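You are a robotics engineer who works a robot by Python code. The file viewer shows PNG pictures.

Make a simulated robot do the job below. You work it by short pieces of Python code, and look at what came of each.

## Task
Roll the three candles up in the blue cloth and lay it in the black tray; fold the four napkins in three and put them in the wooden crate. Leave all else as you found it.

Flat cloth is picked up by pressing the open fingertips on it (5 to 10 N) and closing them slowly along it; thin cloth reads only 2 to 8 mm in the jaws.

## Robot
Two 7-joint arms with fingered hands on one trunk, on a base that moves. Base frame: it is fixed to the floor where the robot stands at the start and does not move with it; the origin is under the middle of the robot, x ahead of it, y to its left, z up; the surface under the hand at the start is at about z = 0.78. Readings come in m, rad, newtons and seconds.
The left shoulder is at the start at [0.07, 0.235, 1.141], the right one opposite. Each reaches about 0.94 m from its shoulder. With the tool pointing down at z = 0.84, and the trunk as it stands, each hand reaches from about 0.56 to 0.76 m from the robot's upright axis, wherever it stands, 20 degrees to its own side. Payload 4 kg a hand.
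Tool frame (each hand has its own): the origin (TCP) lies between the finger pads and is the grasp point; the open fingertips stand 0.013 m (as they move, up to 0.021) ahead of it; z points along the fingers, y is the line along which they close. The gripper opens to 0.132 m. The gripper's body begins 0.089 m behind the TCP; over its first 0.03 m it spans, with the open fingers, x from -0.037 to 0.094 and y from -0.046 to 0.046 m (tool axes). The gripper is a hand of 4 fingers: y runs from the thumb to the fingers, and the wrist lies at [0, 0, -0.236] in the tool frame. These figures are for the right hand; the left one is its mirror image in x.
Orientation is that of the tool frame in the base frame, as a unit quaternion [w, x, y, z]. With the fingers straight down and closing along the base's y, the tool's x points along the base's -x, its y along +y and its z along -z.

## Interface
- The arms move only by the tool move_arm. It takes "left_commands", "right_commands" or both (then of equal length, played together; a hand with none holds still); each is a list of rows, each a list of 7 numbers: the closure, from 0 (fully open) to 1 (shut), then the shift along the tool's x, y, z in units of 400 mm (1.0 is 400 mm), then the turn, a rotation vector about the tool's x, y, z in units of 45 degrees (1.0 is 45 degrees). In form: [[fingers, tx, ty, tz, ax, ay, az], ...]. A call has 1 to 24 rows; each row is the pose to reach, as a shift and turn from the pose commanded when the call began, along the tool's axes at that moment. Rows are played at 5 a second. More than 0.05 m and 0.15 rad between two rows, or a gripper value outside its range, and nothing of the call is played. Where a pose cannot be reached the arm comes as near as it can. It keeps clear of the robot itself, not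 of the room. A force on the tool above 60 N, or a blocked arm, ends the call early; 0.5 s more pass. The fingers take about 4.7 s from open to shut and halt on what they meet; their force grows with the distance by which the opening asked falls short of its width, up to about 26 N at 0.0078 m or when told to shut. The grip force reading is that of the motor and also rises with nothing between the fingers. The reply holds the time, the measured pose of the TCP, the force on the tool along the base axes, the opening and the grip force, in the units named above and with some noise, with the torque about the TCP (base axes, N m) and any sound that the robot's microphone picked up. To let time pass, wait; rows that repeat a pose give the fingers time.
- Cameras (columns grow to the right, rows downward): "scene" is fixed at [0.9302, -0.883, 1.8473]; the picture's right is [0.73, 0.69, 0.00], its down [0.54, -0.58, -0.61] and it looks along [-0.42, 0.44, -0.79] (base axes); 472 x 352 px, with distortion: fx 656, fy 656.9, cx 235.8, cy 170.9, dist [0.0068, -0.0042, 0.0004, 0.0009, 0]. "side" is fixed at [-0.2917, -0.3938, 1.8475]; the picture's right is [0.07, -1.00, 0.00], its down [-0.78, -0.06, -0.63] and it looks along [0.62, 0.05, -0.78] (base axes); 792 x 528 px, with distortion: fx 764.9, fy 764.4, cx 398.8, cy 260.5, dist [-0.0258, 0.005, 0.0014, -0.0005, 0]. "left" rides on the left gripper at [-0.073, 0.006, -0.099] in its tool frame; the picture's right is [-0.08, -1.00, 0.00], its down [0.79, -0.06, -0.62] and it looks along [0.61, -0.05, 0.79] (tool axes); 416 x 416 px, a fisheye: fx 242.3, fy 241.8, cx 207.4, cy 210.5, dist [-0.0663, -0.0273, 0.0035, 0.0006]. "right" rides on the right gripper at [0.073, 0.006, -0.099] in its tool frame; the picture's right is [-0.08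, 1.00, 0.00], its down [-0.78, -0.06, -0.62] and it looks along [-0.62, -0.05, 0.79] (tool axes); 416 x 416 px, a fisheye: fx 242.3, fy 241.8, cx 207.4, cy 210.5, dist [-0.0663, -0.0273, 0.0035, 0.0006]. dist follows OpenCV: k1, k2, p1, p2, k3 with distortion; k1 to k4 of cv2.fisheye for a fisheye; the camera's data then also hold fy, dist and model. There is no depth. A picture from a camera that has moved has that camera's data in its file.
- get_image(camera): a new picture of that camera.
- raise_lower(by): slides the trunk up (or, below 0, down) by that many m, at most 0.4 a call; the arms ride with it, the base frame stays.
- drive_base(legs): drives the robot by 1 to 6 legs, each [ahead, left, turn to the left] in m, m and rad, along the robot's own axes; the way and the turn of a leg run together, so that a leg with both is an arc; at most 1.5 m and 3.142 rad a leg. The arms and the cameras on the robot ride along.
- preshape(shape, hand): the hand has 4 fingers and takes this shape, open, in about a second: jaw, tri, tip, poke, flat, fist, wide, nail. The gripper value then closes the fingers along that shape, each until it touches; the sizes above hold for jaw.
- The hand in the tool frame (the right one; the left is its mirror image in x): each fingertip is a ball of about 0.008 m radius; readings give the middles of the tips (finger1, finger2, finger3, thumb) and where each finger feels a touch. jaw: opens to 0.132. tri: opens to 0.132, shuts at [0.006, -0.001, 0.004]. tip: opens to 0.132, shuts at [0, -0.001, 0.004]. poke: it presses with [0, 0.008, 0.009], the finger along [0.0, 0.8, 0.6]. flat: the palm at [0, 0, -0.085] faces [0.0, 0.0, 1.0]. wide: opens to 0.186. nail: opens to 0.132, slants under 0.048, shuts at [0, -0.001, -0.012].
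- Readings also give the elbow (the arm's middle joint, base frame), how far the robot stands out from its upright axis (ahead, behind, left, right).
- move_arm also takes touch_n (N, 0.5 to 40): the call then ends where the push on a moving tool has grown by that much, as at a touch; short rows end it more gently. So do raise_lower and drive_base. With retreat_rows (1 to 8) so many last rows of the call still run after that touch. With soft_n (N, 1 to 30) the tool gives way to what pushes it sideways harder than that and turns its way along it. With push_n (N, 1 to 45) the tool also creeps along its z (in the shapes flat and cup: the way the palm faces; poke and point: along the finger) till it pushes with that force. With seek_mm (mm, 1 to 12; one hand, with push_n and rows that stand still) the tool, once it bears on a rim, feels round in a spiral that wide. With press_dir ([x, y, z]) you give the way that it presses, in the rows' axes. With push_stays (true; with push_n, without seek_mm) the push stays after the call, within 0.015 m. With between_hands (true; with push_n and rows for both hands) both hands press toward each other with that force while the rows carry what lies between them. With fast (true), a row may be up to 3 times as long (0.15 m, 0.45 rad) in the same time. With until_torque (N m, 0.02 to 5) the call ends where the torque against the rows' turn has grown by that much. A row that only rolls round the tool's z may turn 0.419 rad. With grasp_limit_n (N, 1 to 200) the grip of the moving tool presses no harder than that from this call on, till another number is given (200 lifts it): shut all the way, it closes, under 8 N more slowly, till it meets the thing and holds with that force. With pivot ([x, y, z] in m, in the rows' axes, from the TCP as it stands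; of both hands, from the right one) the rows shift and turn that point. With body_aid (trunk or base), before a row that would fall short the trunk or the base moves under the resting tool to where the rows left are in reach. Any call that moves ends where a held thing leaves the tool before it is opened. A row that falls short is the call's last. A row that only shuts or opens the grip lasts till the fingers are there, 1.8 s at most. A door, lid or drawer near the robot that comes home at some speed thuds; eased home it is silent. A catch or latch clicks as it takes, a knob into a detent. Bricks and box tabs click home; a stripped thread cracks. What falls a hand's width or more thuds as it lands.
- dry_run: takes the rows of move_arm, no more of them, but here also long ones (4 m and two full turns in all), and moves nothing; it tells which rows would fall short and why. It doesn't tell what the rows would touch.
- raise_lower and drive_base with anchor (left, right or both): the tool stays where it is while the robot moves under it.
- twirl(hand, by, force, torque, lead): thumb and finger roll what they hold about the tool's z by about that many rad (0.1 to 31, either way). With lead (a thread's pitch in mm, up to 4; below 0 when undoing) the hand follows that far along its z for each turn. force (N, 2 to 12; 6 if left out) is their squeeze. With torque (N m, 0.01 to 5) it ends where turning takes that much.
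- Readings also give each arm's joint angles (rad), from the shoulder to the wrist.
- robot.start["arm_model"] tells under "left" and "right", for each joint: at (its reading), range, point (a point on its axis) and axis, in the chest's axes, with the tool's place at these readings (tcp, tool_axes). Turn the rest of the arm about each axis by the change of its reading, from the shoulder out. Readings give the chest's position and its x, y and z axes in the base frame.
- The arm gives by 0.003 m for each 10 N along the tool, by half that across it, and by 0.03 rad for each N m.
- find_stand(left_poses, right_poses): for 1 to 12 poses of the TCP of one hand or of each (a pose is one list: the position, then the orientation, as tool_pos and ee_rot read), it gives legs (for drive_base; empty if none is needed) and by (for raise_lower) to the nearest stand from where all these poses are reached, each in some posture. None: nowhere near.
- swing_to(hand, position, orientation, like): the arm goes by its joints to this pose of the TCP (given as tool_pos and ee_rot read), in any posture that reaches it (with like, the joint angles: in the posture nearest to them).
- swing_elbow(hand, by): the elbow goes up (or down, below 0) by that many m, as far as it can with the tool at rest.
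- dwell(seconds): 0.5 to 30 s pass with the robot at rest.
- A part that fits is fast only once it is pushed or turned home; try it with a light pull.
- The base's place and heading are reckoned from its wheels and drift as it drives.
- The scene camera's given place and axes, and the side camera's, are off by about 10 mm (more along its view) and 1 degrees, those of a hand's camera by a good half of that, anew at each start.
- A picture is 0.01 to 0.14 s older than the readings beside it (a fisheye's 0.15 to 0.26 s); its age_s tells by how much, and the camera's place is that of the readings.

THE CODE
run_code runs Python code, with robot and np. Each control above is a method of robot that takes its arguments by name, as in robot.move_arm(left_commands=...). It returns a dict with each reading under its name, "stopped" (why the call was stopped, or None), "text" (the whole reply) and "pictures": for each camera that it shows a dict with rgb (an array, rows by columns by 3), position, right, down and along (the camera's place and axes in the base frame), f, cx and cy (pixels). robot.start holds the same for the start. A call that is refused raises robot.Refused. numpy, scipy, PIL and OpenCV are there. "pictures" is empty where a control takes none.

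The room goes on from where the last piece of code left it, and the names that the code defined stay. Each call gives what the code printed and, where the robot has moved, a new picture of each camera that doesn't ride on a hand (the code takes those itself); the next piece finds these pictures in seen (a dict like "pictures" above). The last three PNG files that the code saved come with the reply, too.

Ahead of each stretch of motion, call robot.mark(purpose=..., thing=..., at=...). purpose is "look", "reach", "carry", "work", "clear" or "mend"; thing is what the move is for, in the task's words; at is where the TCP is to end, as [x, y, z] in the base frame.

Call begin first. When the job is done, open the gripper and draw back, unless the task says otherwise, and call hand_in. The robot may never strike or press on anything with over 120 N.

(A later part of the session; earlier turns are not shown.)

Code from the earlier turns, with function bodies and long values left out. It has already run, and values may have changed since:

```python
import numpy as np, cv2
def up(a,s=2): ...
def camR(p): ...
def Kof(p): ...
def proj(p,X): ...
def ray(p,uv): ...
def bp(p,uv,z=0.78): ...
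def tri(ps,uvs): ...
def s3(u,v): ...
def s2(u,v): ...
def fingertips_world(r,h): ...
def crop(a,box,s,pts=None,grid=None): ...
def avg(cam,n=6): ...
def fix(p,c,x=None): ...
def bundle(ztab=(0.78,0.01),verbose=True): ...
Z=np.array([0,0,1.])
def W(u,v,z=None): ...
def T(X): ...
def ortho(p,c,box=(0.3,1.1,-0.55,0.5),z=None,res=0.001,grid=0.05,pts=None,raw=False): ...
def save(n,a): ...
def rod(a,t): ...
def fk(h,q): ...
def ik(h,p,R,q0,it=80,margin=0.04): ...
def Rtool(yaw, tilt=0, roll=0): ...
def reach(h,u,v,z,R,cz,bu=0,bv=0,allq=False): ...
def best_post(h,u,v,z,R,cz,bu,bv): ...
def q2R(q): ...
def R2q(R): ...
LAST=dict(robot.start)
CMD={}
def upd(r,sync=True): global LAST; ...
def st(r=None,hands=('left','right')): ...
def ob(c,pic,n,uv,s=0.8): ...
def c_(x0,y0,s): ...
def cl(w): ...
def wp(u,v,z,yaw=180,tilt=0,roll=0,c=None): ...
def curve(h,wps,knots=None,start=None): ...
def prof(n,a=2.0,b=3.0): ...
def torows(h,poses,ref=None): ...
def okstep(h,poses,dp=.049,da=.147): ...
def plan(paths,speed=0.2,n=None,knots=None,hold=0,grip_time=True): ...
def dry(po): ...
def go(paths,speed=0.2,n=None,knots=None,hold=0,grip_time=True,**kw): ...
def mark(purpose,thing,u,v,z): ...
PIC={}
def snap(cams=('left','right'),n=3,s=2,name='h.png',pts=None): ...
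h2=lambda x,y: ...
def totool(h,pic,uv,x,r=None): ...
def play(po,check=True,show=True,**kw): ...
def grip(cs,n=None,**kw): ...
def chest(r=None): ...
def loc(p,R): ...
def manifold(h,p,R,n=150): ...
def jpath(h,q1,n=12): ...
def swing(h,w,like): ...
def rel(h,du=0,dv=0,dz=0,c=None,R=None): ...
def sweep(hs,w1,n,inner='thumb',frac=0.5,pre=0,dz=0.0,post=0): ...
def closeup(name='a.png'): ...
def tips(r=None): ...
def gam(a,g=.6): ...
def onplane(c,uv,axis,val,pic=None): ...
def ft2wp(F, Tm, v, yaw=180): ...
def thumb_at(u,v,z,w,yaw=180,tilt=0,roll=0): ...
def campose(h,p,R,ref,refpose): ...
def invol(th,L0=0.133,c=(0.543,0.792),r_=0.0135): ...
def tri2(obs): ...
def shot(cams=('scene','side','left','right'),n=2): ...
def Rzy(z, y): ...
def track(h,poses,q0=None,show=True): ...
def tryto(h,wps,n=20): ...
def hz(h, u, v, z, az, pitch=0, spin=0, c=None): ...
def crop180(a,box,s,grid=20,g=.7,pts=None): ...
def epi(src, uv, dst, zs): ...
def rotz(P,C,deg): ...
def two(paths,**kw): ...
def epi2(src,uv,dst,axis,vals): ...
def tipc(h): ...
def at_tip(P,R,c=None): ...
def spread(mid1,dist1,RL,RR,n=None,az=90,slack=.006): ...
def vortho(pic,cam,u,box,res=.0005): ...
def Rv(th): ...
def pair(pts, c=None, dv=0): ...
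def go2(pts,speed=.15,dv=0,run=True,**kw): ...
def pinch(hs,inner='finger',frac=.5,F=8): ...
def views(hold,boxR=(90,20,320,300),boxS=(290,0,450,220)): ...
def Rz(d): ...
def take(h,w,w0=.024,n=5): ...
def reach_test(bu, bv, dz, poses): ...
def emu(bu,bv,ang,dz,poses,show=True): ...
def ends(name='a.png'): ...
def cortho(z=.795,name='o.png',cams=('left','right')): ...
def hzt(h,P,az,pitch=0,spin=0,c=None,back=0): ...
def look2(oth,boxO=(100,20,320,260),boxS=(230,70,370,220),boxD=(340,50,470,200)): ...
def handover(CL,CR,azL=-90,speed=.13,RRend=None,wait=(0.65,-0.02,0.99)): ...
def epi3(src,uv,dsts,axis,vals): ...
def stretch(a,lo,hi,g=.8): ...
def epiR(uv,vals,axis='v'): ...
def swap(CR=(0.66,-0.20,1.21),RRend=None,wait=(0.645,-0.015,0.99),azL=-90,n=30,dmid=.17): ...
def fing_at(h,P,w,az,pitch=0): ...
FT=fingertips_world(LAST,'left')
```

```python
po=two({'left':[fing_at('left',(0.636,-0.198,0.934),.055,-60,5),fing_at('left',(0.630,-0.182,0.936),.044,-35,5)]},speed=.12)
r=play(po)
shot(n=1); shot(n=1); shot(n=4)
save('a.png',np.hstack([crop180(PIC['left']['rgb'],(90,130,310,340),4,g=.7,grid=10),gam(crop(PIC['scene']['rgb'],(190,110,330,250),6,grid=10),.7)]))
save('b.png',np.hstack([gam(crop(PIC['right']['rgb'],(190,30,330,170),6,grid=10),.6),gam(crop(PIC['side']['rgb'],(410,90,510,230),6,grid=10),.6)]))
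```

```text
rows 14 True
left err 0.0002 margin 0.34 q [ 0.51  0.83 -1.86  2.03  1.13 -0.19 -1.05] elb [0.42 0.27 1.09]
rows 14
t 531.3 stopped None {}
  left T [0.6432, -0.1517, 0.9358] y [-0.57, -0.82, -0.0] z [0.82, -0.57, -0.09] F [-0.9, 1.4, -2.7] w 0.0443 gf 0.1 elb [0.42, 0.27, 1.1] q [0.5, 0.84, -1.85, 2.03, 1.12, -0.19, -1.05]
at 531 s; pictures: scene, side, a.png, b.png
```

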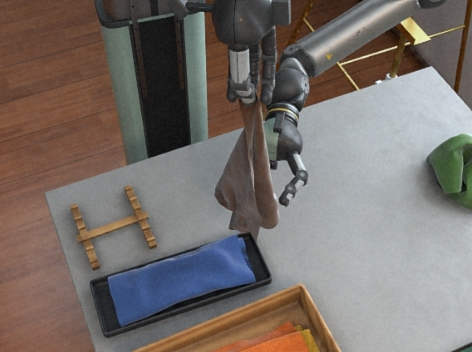

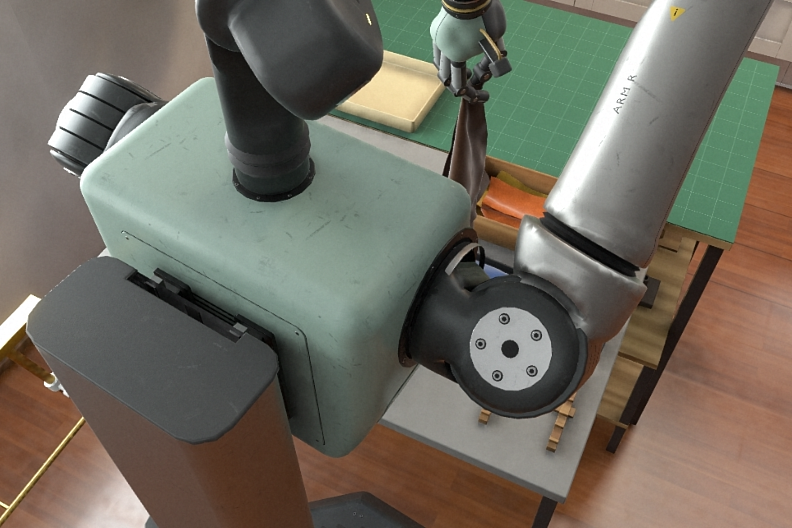

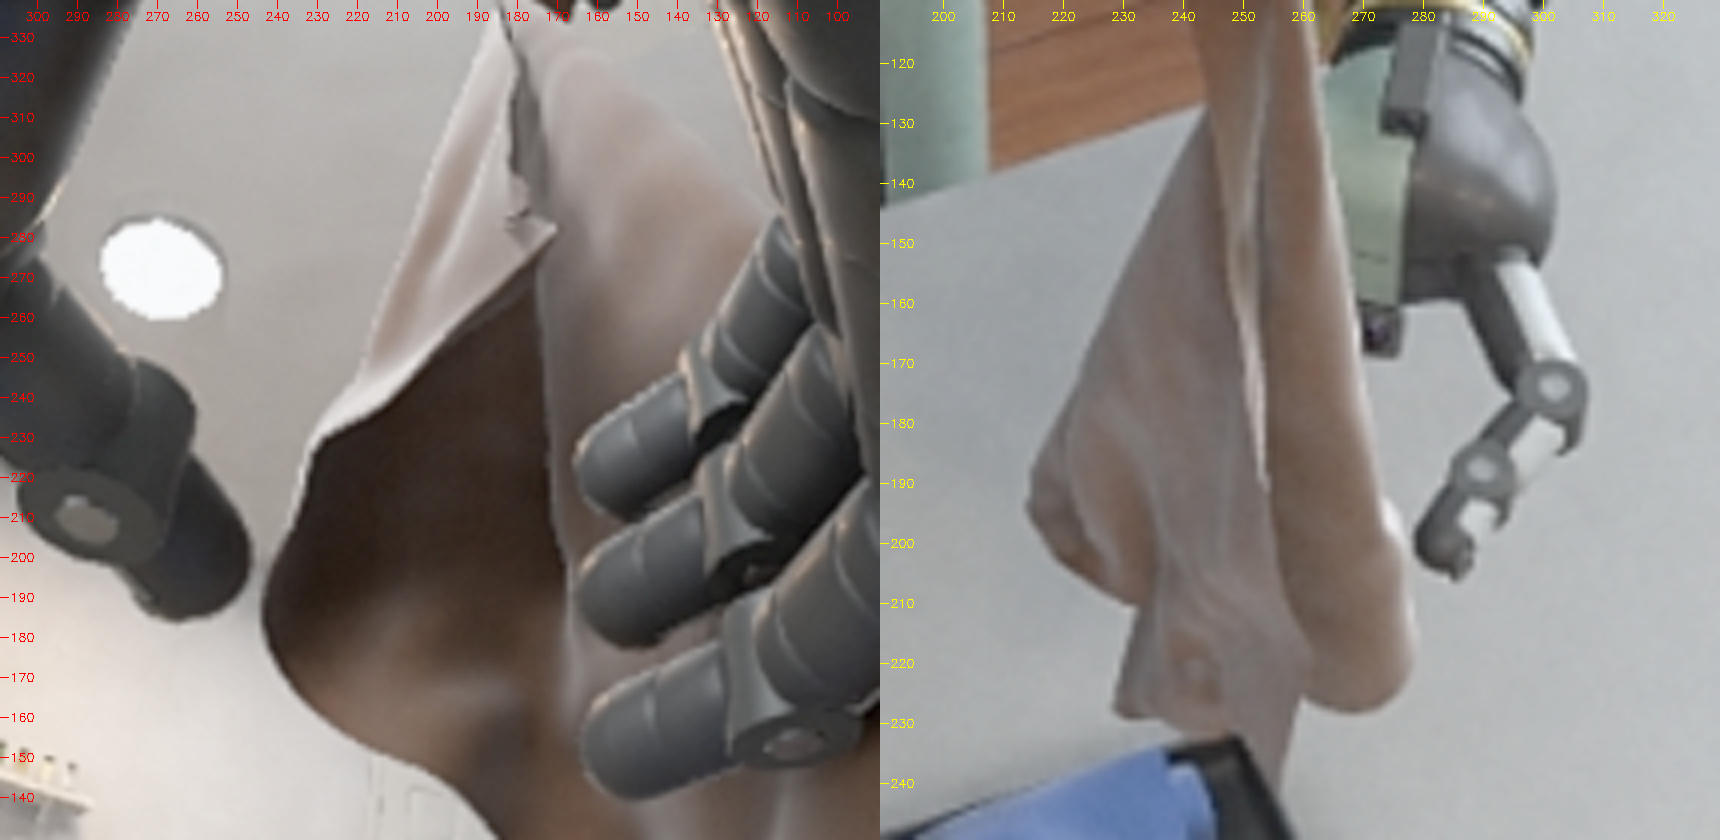

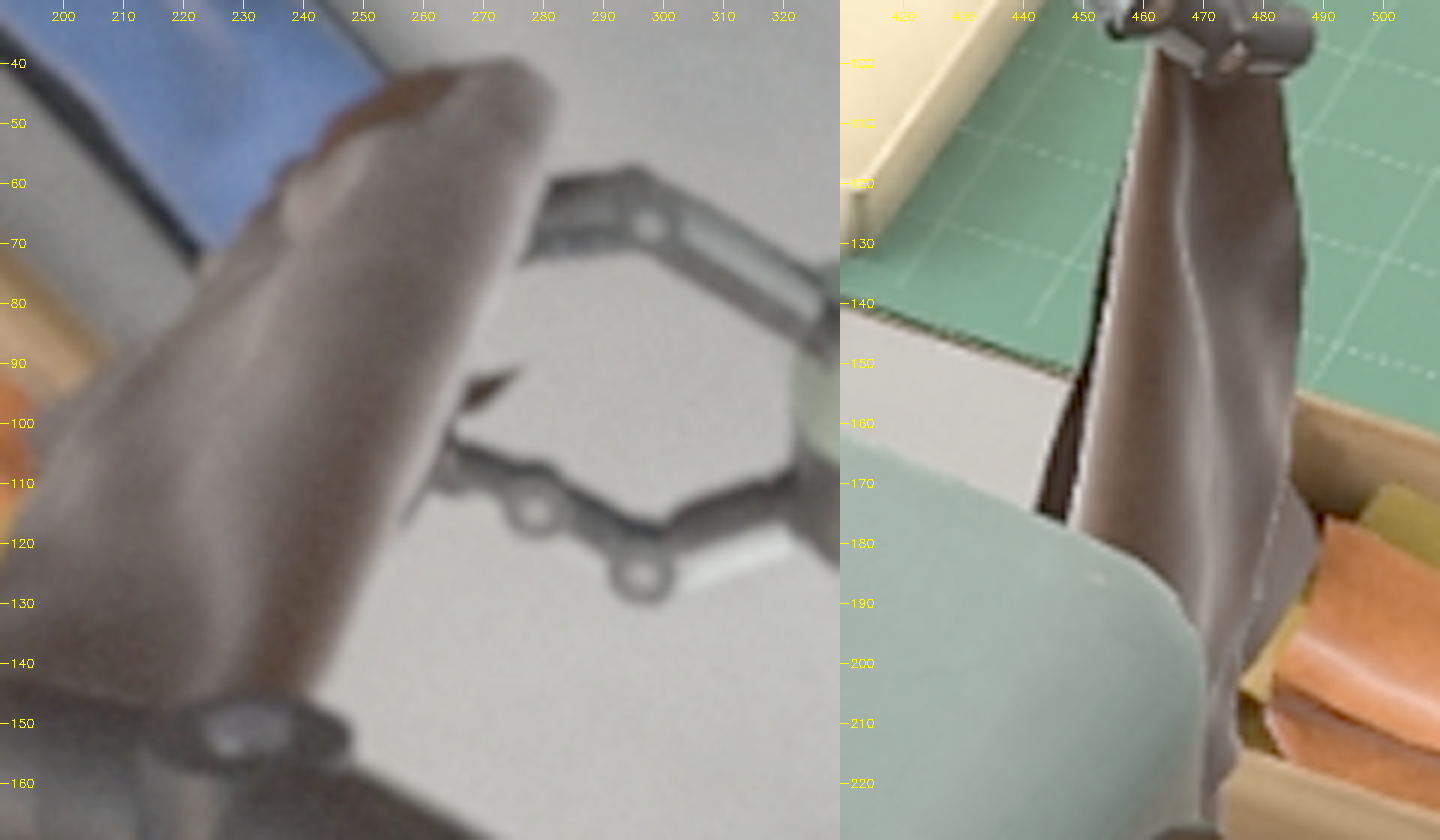

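```python
B_,e=tri2([(PIC['left'],'left',(170,282)),(PIC['right'],'right',(277,91.5))]); print(B_,e)
FT=fingertips_world(LAST,'left'); print(T(FT).round(4))
print('thumb in right cam',proj(fix(PIC['right'],'right'),FT).round(1))
p,R=CMD['left']
def tl(X): return (R.T@(W(*X)-np.array(LAST['left_tool_pos']))).round(4)
print('B tool',tl(B_))
for uv in [(170,282),(183,272),(195,259),(212,241),(230,228)]:
    print(uv,[ (z,onplane('left',np.array([uv],float),'z',z)[0].round(3).tolist()[:2],tl(onplane('left',np.array([uv],float),'z',z)[0]).tolist()) for z in (.97,.98)])
for uv in [(181,290),(182,300),(179,320)]:
    print(uv,[ (z,onplane('left',np.array([uv],float),'z',z)[0].round(3).tolist()[:2]) for z in (1.0,1.02,1.04,1.08)])
save('a.png',np.hstack([crop180(PIC['left']['rgb'],(150,220,240,330),9,g=.9,grid=10),gam(crop(PIC['right']['rgb'],(235,40,325,150),9,grid=10,pts=proj(fix(PIC['right'],'right'),FT)),.6)]))
```

```text
[ 0.6267 -0.1617  0.9989] [0.0021, 0.0021]
[[ 0.6283 -0.1771  0.9124]
 [ 0.6311 -0.1805  0.9355]
 [ 0.6312 -0.1809  0.9573]
 [ 0.6649 -0.1276  0.9357]]
thumb in right cam [[266.7  69.1]
 [264.4  71.1]
 [264.5  73.9]
 [267.5 105.8]]
B tool [ 0.0622  0.0176 -0.0132]
(170, 282) [(0.97, [0.609, -0.148], [0.0314, 0.0164, -0.0333]), (0.98, [0.615, -0.153], [0.0421, 0.0175, -0.026])]
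(183, 272) [(0.97, [0.619, -0.147], [0.0321, 0.01, -0.0254]), (0.98, [0.626, -0.153], [0.0429, 0.0105, -0.0173])]
(195, 259) [(0.97, [0.632, -0.148], [0.0331, 0.0038, -0.0145]), (0.98, [0.64, -0.154], [0.0439, 0.0036, -0.0053])]
(212, 241) [(0.97, [0.651, -0.15], [0.0346, -0.0065, 0.0026]), (0.98, [0.662, -0.155], [0.0456, -0.0076, 0.0135])]
(230, 228) [(0.97, [0.671, -0.148], [0.0359, -0.0192, 0.0174]), (0.98, [0.683, -0.153], [0.047, -0.0217, 0.0298])]
(181, 290) [(1.0, [0.626, -0.154]), (1.02, [0.639, -0.164]), (1.04, [0.651, -0.174]), (1.08, [0.675, -0.193])]
(182, 300) [(1.0, [0.62, -0.149]), (1.02, [0.631, -0.157]), (1.04, [0.642, -0.166]), (1.08, [0.665, -0.184])]
(179, 320) [(1.0, [0.607, -0.14]), (1.02, [0.616, -0.148]), (1.04, [0.625, -0.155]), (1.08, [0.643, -0.17])]
at 531 s; pictures: a.png
```

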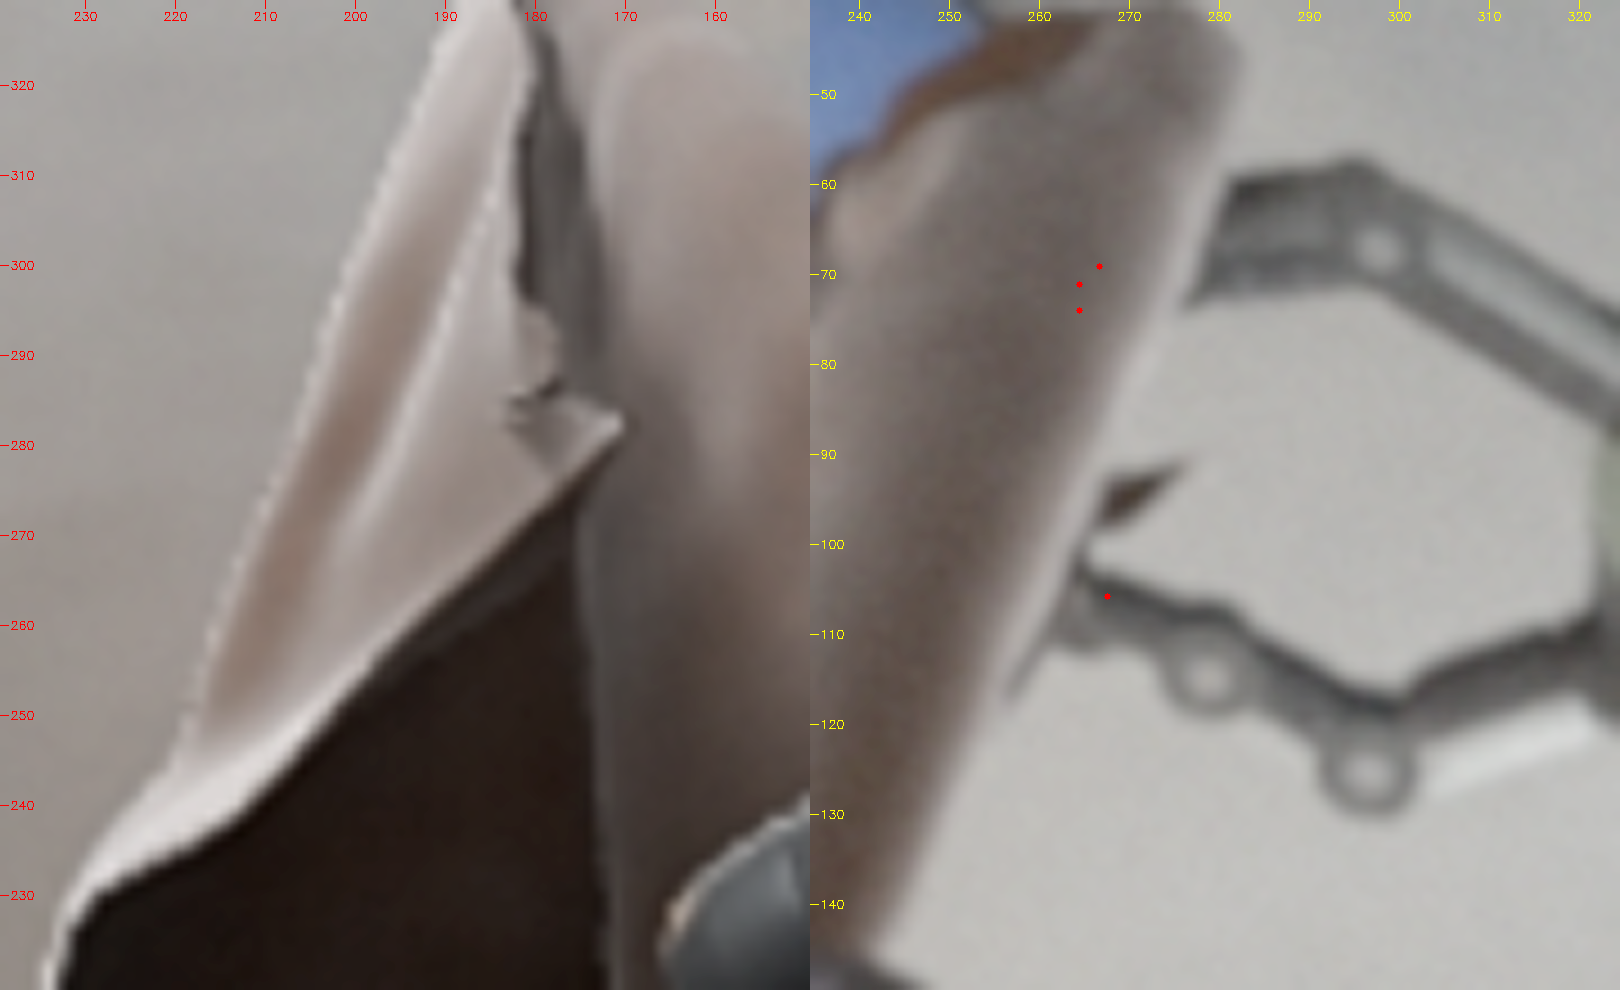

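```python
mark('reach','brown napkin corner',0.646,-0.16,1.0)
r=go({'left':[fing_at('left',(0.632,-0.182,0.97),.042,-33,6),fing_at('left',(0.633,-0.182,1.0),.036,-30,8)]},speed=.06)
shot(n=1); shot(n=1); shot(n=4)
FT=fingertips_world(LAST,'left'); print(T(FT).round(4))
save('a.png',np.hstack([crop180(PIC['left']['rgb'],(130,120,280,290),5,g=.8,grid=10),gam(crop(PIC['right']['rgb'],(220,30,340,200),5,grid=10,pts=proj(fix(PIC['right'],'right'),FT)),.6),gam(crop(PIC['side']['rgb'],(400,90,490,260),5,grid=10,pts=proj(fix(PIC['side'],'side'),FT)),.6)]))
```

```text
rows 8
t 533.3 stopped None {}
  left T [0.6418, -0.1541, 1.0] y [-0.5, -0.87, -0.0] z [0.86, -0.49, -0.14] F [-1.1, 1.1, -2.4] w 0.0375 gf 0.1 elb [0.42, 0.27, 1.1] q [0.51, 0.84, -1.81, 2.28, 1.22, -0.39, -1.28]
[[ 0.6293 -0.1789  0.9762]
 [ 0.6333 -0.1794  0.9992]
 [ 0.6364 -0.1817  1.0221]
 [ 0.6578 -0.1317  0.9992]]
at 533 s; pictures: scene, side, a.png
```

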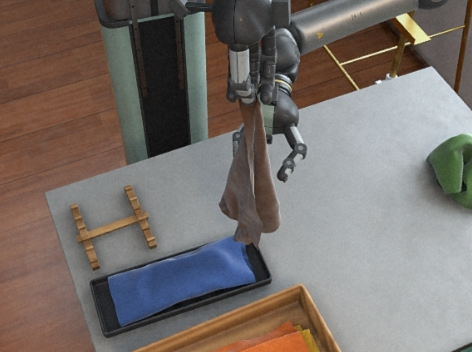

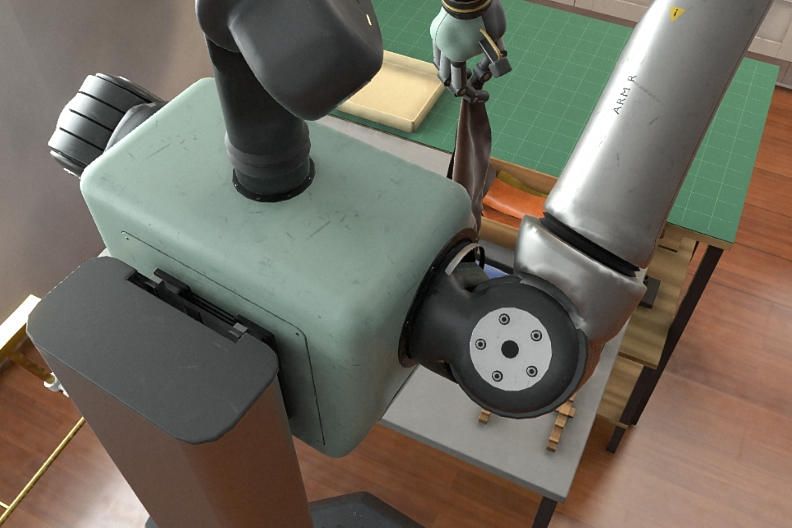

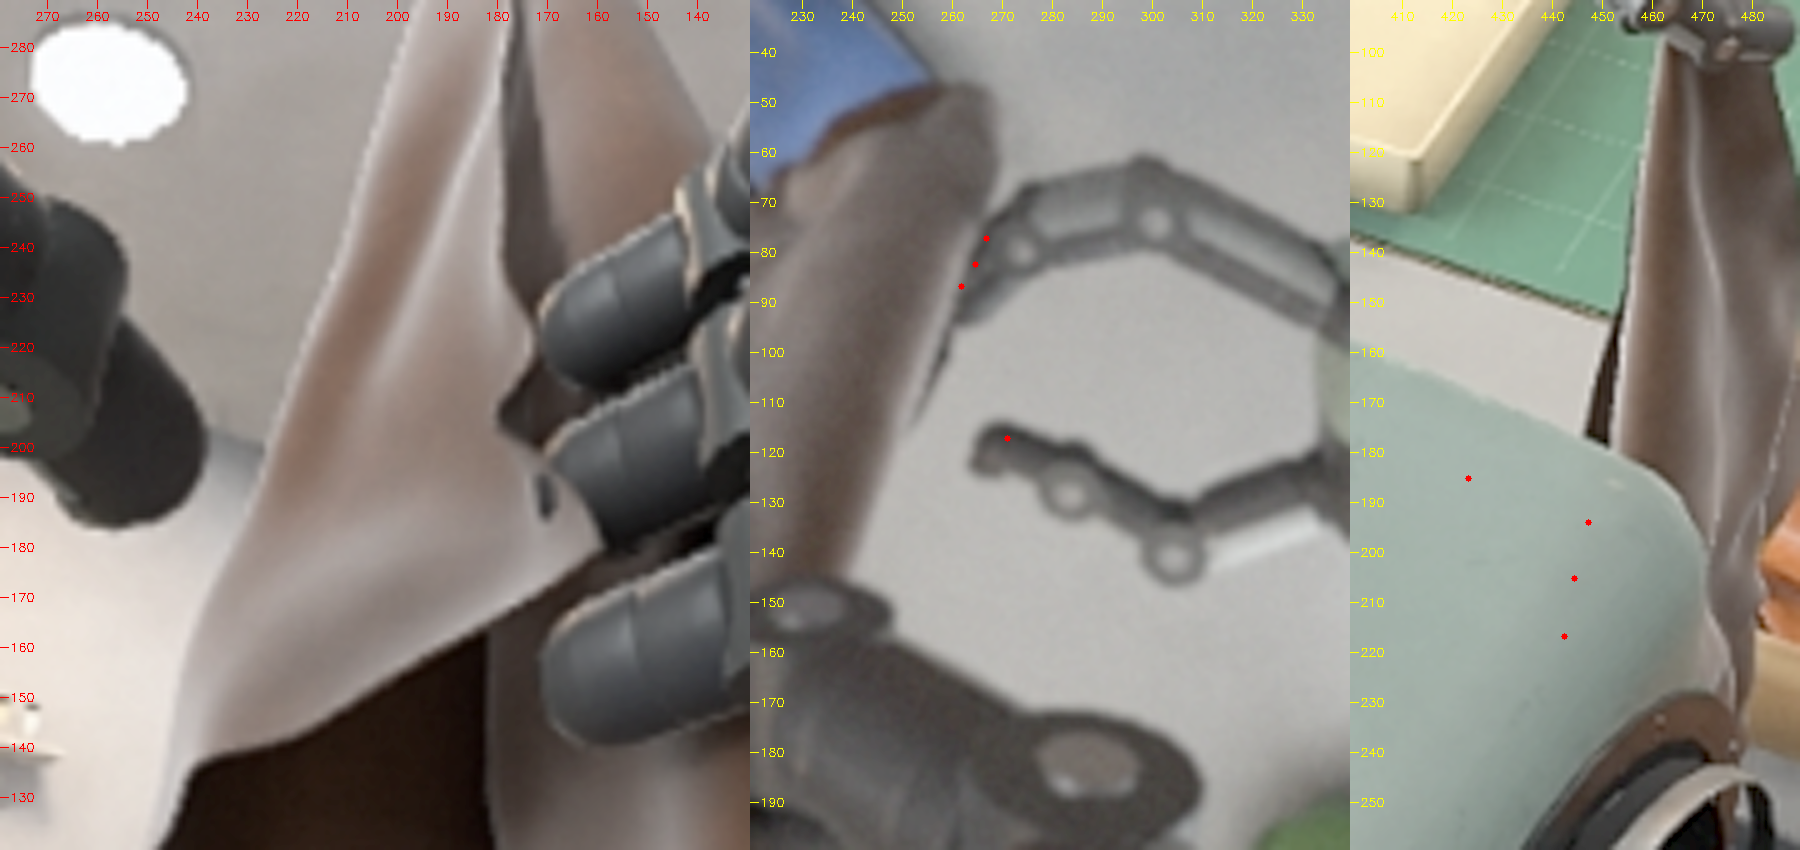

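```python
po=two({'left':[fing_at('left',(0.653,-0.180,0.997),.02,-20,8)]},speed=.04)
r=play(po)
shot(n=1); shot(n=1); shot(n=4)
FT=fingertips_world(LAST,'left'); print(T(FT).round(4))
save('a.png',np.hstack([crop180(PIC['left']['rgb'],(130,120,280,290),5,g=.8,grid=10),gam(crop(PIC['right']['rgb'],(220,30,340,200),5,grid=10,pts=proj(fix(PIC['right'],'right'),FT)),.6),gam(crop(PIC['scene']['rgb'],(210,90,310,260),5,grid=10,pts=proj(fix(PIC['scene'],'scene'),FT)),.6)]))
```

```text
rows 10 True
left err 0.0003 margin 0.05 q [ 0.42  0.65 -1.72  2.2   1.42 -0.46 -1.46] elb [0.42 0.22 1.05]
rows 10
t 535.9 stopped None {}
  left T [0.6545, -0.159, 0.9972] y [-0.34, -0.94, -0.01] z [0.93, -0.33, -0.14] F [-1.2, 1.3, -2.1] w 0.0211 gf 0.1 elb [0.36, 0.23, 1.04] q [0.2, 0.66, -1.47, 2.23, 1.23, -0.4, -1.51]
[[ 0.6499 -0.1771  0.9736]
 [ 0.6524 -0.1781  0.997 ]
 [ 0.6565 -0.1802  1.0192]
 [ 0.6633 -0.1419  0.9968]]
at 536 s; pictures: scene, side, a.png
```

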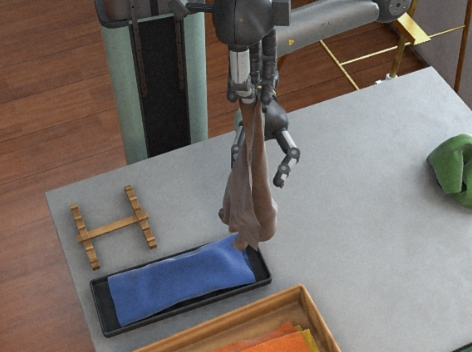

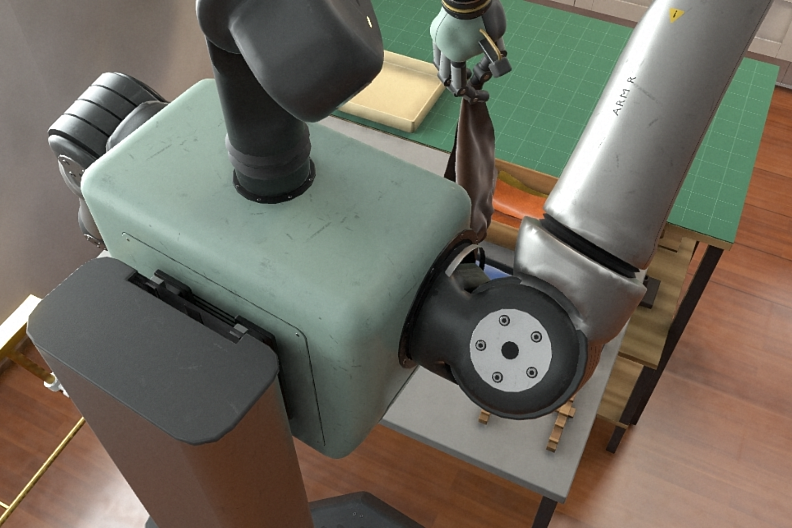

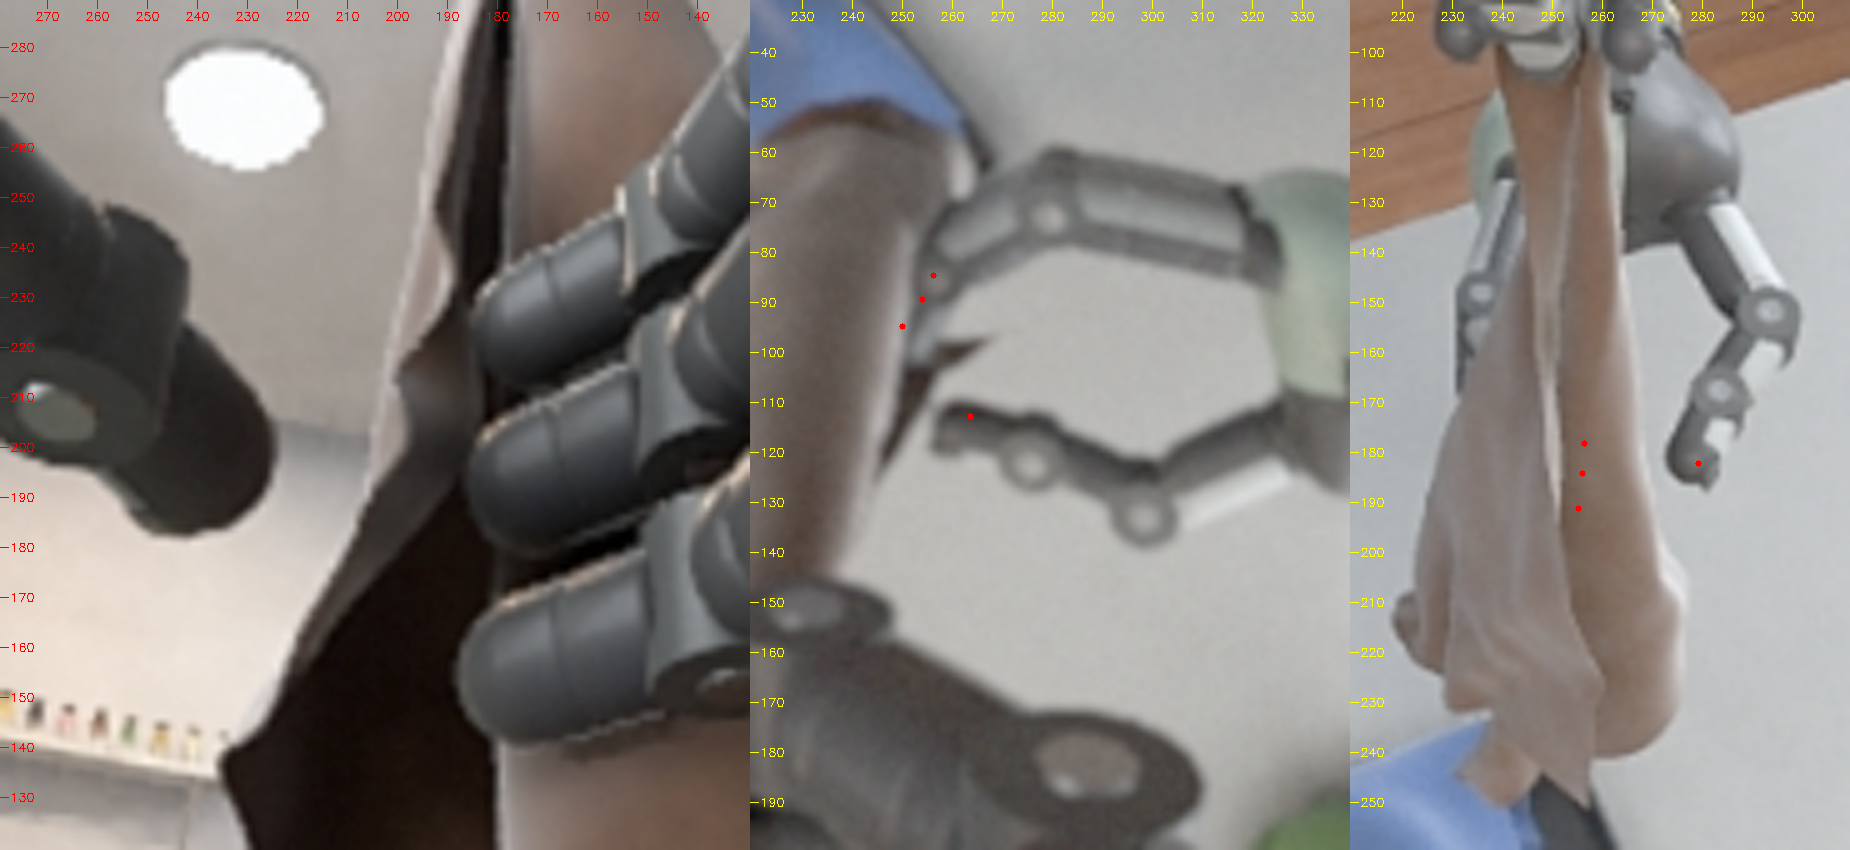

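```python
p,R=CMD['left']
po={'left':[(p+Z*.0035*min(1,(k+1)/2)+R[:,1]*.003*min(1,(k+1)/3),R,cl(x)) for k,x in enumerate((.016,.011,.006,.002,0,0))]}
r=play(po,grasp_limit_n=7)
shot(n=1); shot(n=4)
save('a.png',np.hstack([crop180(PIC['left']['rgb'],(130,120,280,290),5,g=.8,grid=10),gam(crop(PIC['right']['rgb'],(220,30,340,200),5,grid=10),.6)]))
print(np.linalg.norm(tipc('left')-tipc('right')))
```

```text
rows 6
t 539.3 stopped None {}
  left T [0.6536, -0.1616, 1.0004] y [-0.34, -0.94, -0.01] z [0.93, -0.33, -0.14] F [-1.3, 1.1, -2.3] w 0.0 gf 6.8 elb [0.36, 0.23, 1.03] q [0.2, 0.65, -1.46, 2.24, 1.24, -0.4, -1.53]
0.2173014917594315
at 540 s; pictures: scene, side, a.png
```

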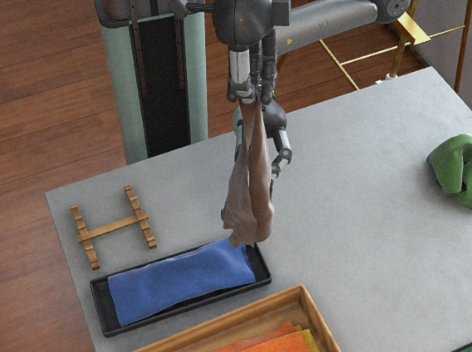

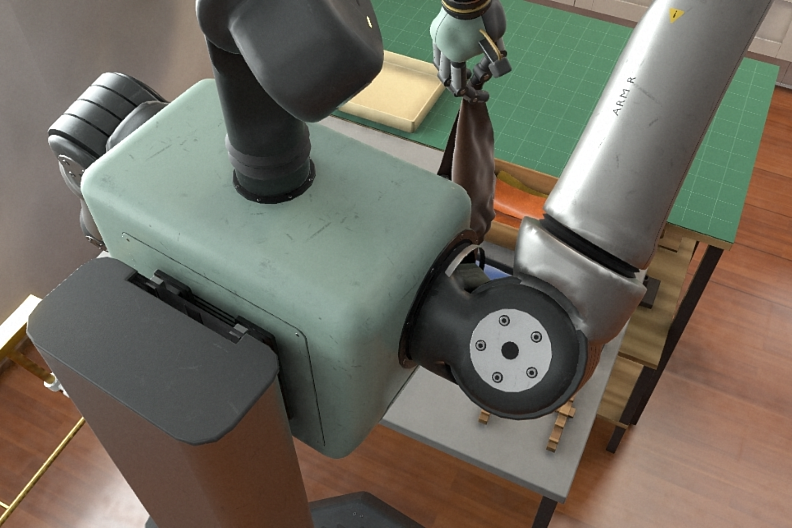

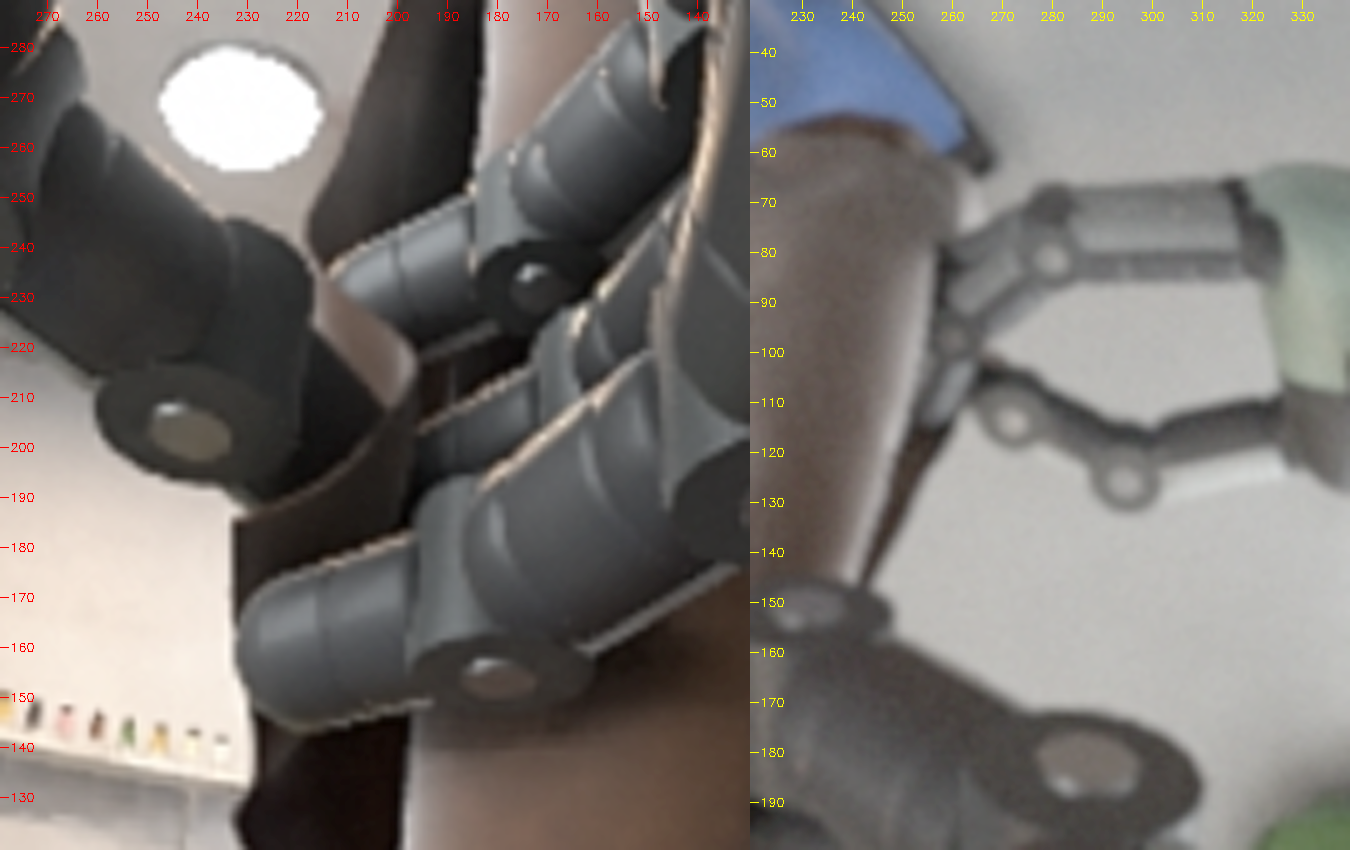

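```python
RR=Rv(14)@Rtool(180)
po=spread((0.755,-0.303,1.15),0.228,RR,RR,n=22,slack=.002)
print(len(po['left']),dry(po)); [track(h,po[h]) for h in po]
for k in range(0,len(po['left']),3): print(T(po['left'][k][0]).round(3),T(po['left'][k][1][:,2]).round(2),T(po['right'][k][0]).round(3))
```

```text
22 True
left err 0.0003 margin 0.04 q [ 2.04  0.27 -1.79  1.66 -1.43  0.2  -0.09] elb [0.59 0.08 1.47]
right err 0.0003 margin 0.24 q [ 2.29  0.52 -2.21  1.78 -1.08  0.34 -0.46] elb [ 0.46 -0.59  1.52]
[ 0.655 -0.164  1.003] [ 0.92 -0.35 -0.16] [ 0.666 -0.205  1.22 ]
[ 0.669 -0.159  1.015] [ 0.86 -0.41 -0.32] [ 0.679 -0.243  1.22 ]
[ 0.684 -0.157  1.033] [ 0.76 -0.43 -0.48] [ 0.692 -0.282  1.216]
[ 0.699 -0.157  1.055] [ 0.65 -0.4  -0.64] [ 0.706 -0.318  1.208]
[ 0.714 -0.16   1.08 ] [ 0.53 -0.34 -0.78] [ 0.719 -0.351  1.196]
[ 0.73  -0.168  1.108] [ 0.41 -0.23 -0.88] [ 0.733 -0.38   1.182]
[ 0.745 -0.18   1.137] [ 0.3  -0.09 -0.95] [ 0.746 -0.405  1.165]
[ 0.754 -0.189  1.155] [ 0.24  0.   -0.97] [ 0.754 -0.417  1.155]
at 540 s; pictures: scene, side
```

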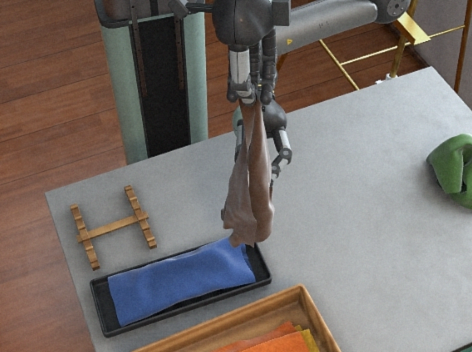

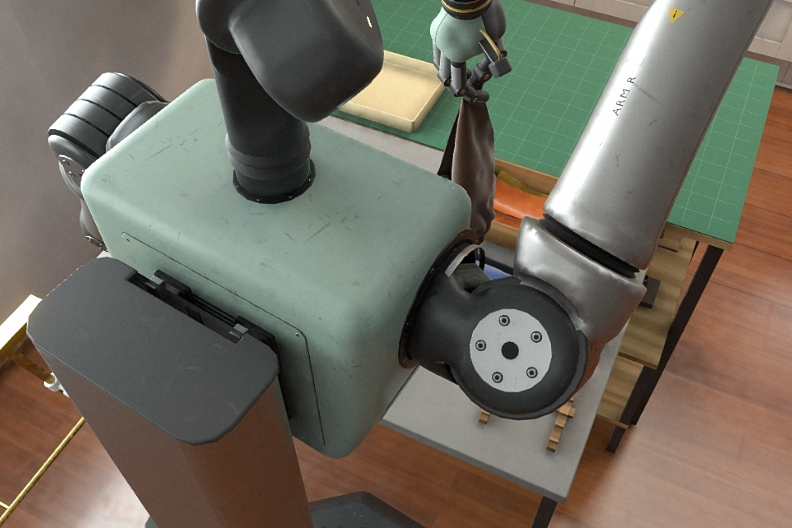

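```python
mark('carry','brown napkin',0.755,-0.189,1.15)
r=play(po)
def hangviews():
    shot(n=1); shot(n=1); shot(n=3)
    save('a.png',np.hstack([gam(crop(PIC['left']['rgb'],(80,40,320,260),4,grid=20),.8),gam(crop(PIC['right']['rgb'],(95,40,335,260),4,grid=20),.6)]))
    save('b.png',np.hstack([gam(crop(PIC['scene']['rgb'],(90,130,350,352),4,grid=20),.75),gam(crop(PIC['side']['rgb'],(440,50,660,272),4,grid=20),.7)]))
hangviews()
```

```text
rows 22
t 545.4 stopped None {}
  left T [0.7542, -0.1873, 1.1536] y [-0.97, 0.0, -0.24] z [0.24, 0.01, -0.97] F [0.2, 0.1, -0.2] w 0.0 gf 6.6 elb [0.58, 0.08, 1.5] q [2.13, 0.27, -1.9, 1.71, -1.32, 0.26, -0.05]
  right T [0.7539, -0.4152, 1.155] y [-0.97, -0.01, -0.24] z [0.24, -0.0, -0.97] F [0.7, 0.2, 0.4] w 0.0 gf 7.4 elb [0.46, -0.6, 1.51] q [2.28, 0.53, -2.16, 1.79, -1.12, 0.32, -0.46]
at 546 s; pictures: scene, side, a.png, b.png
```

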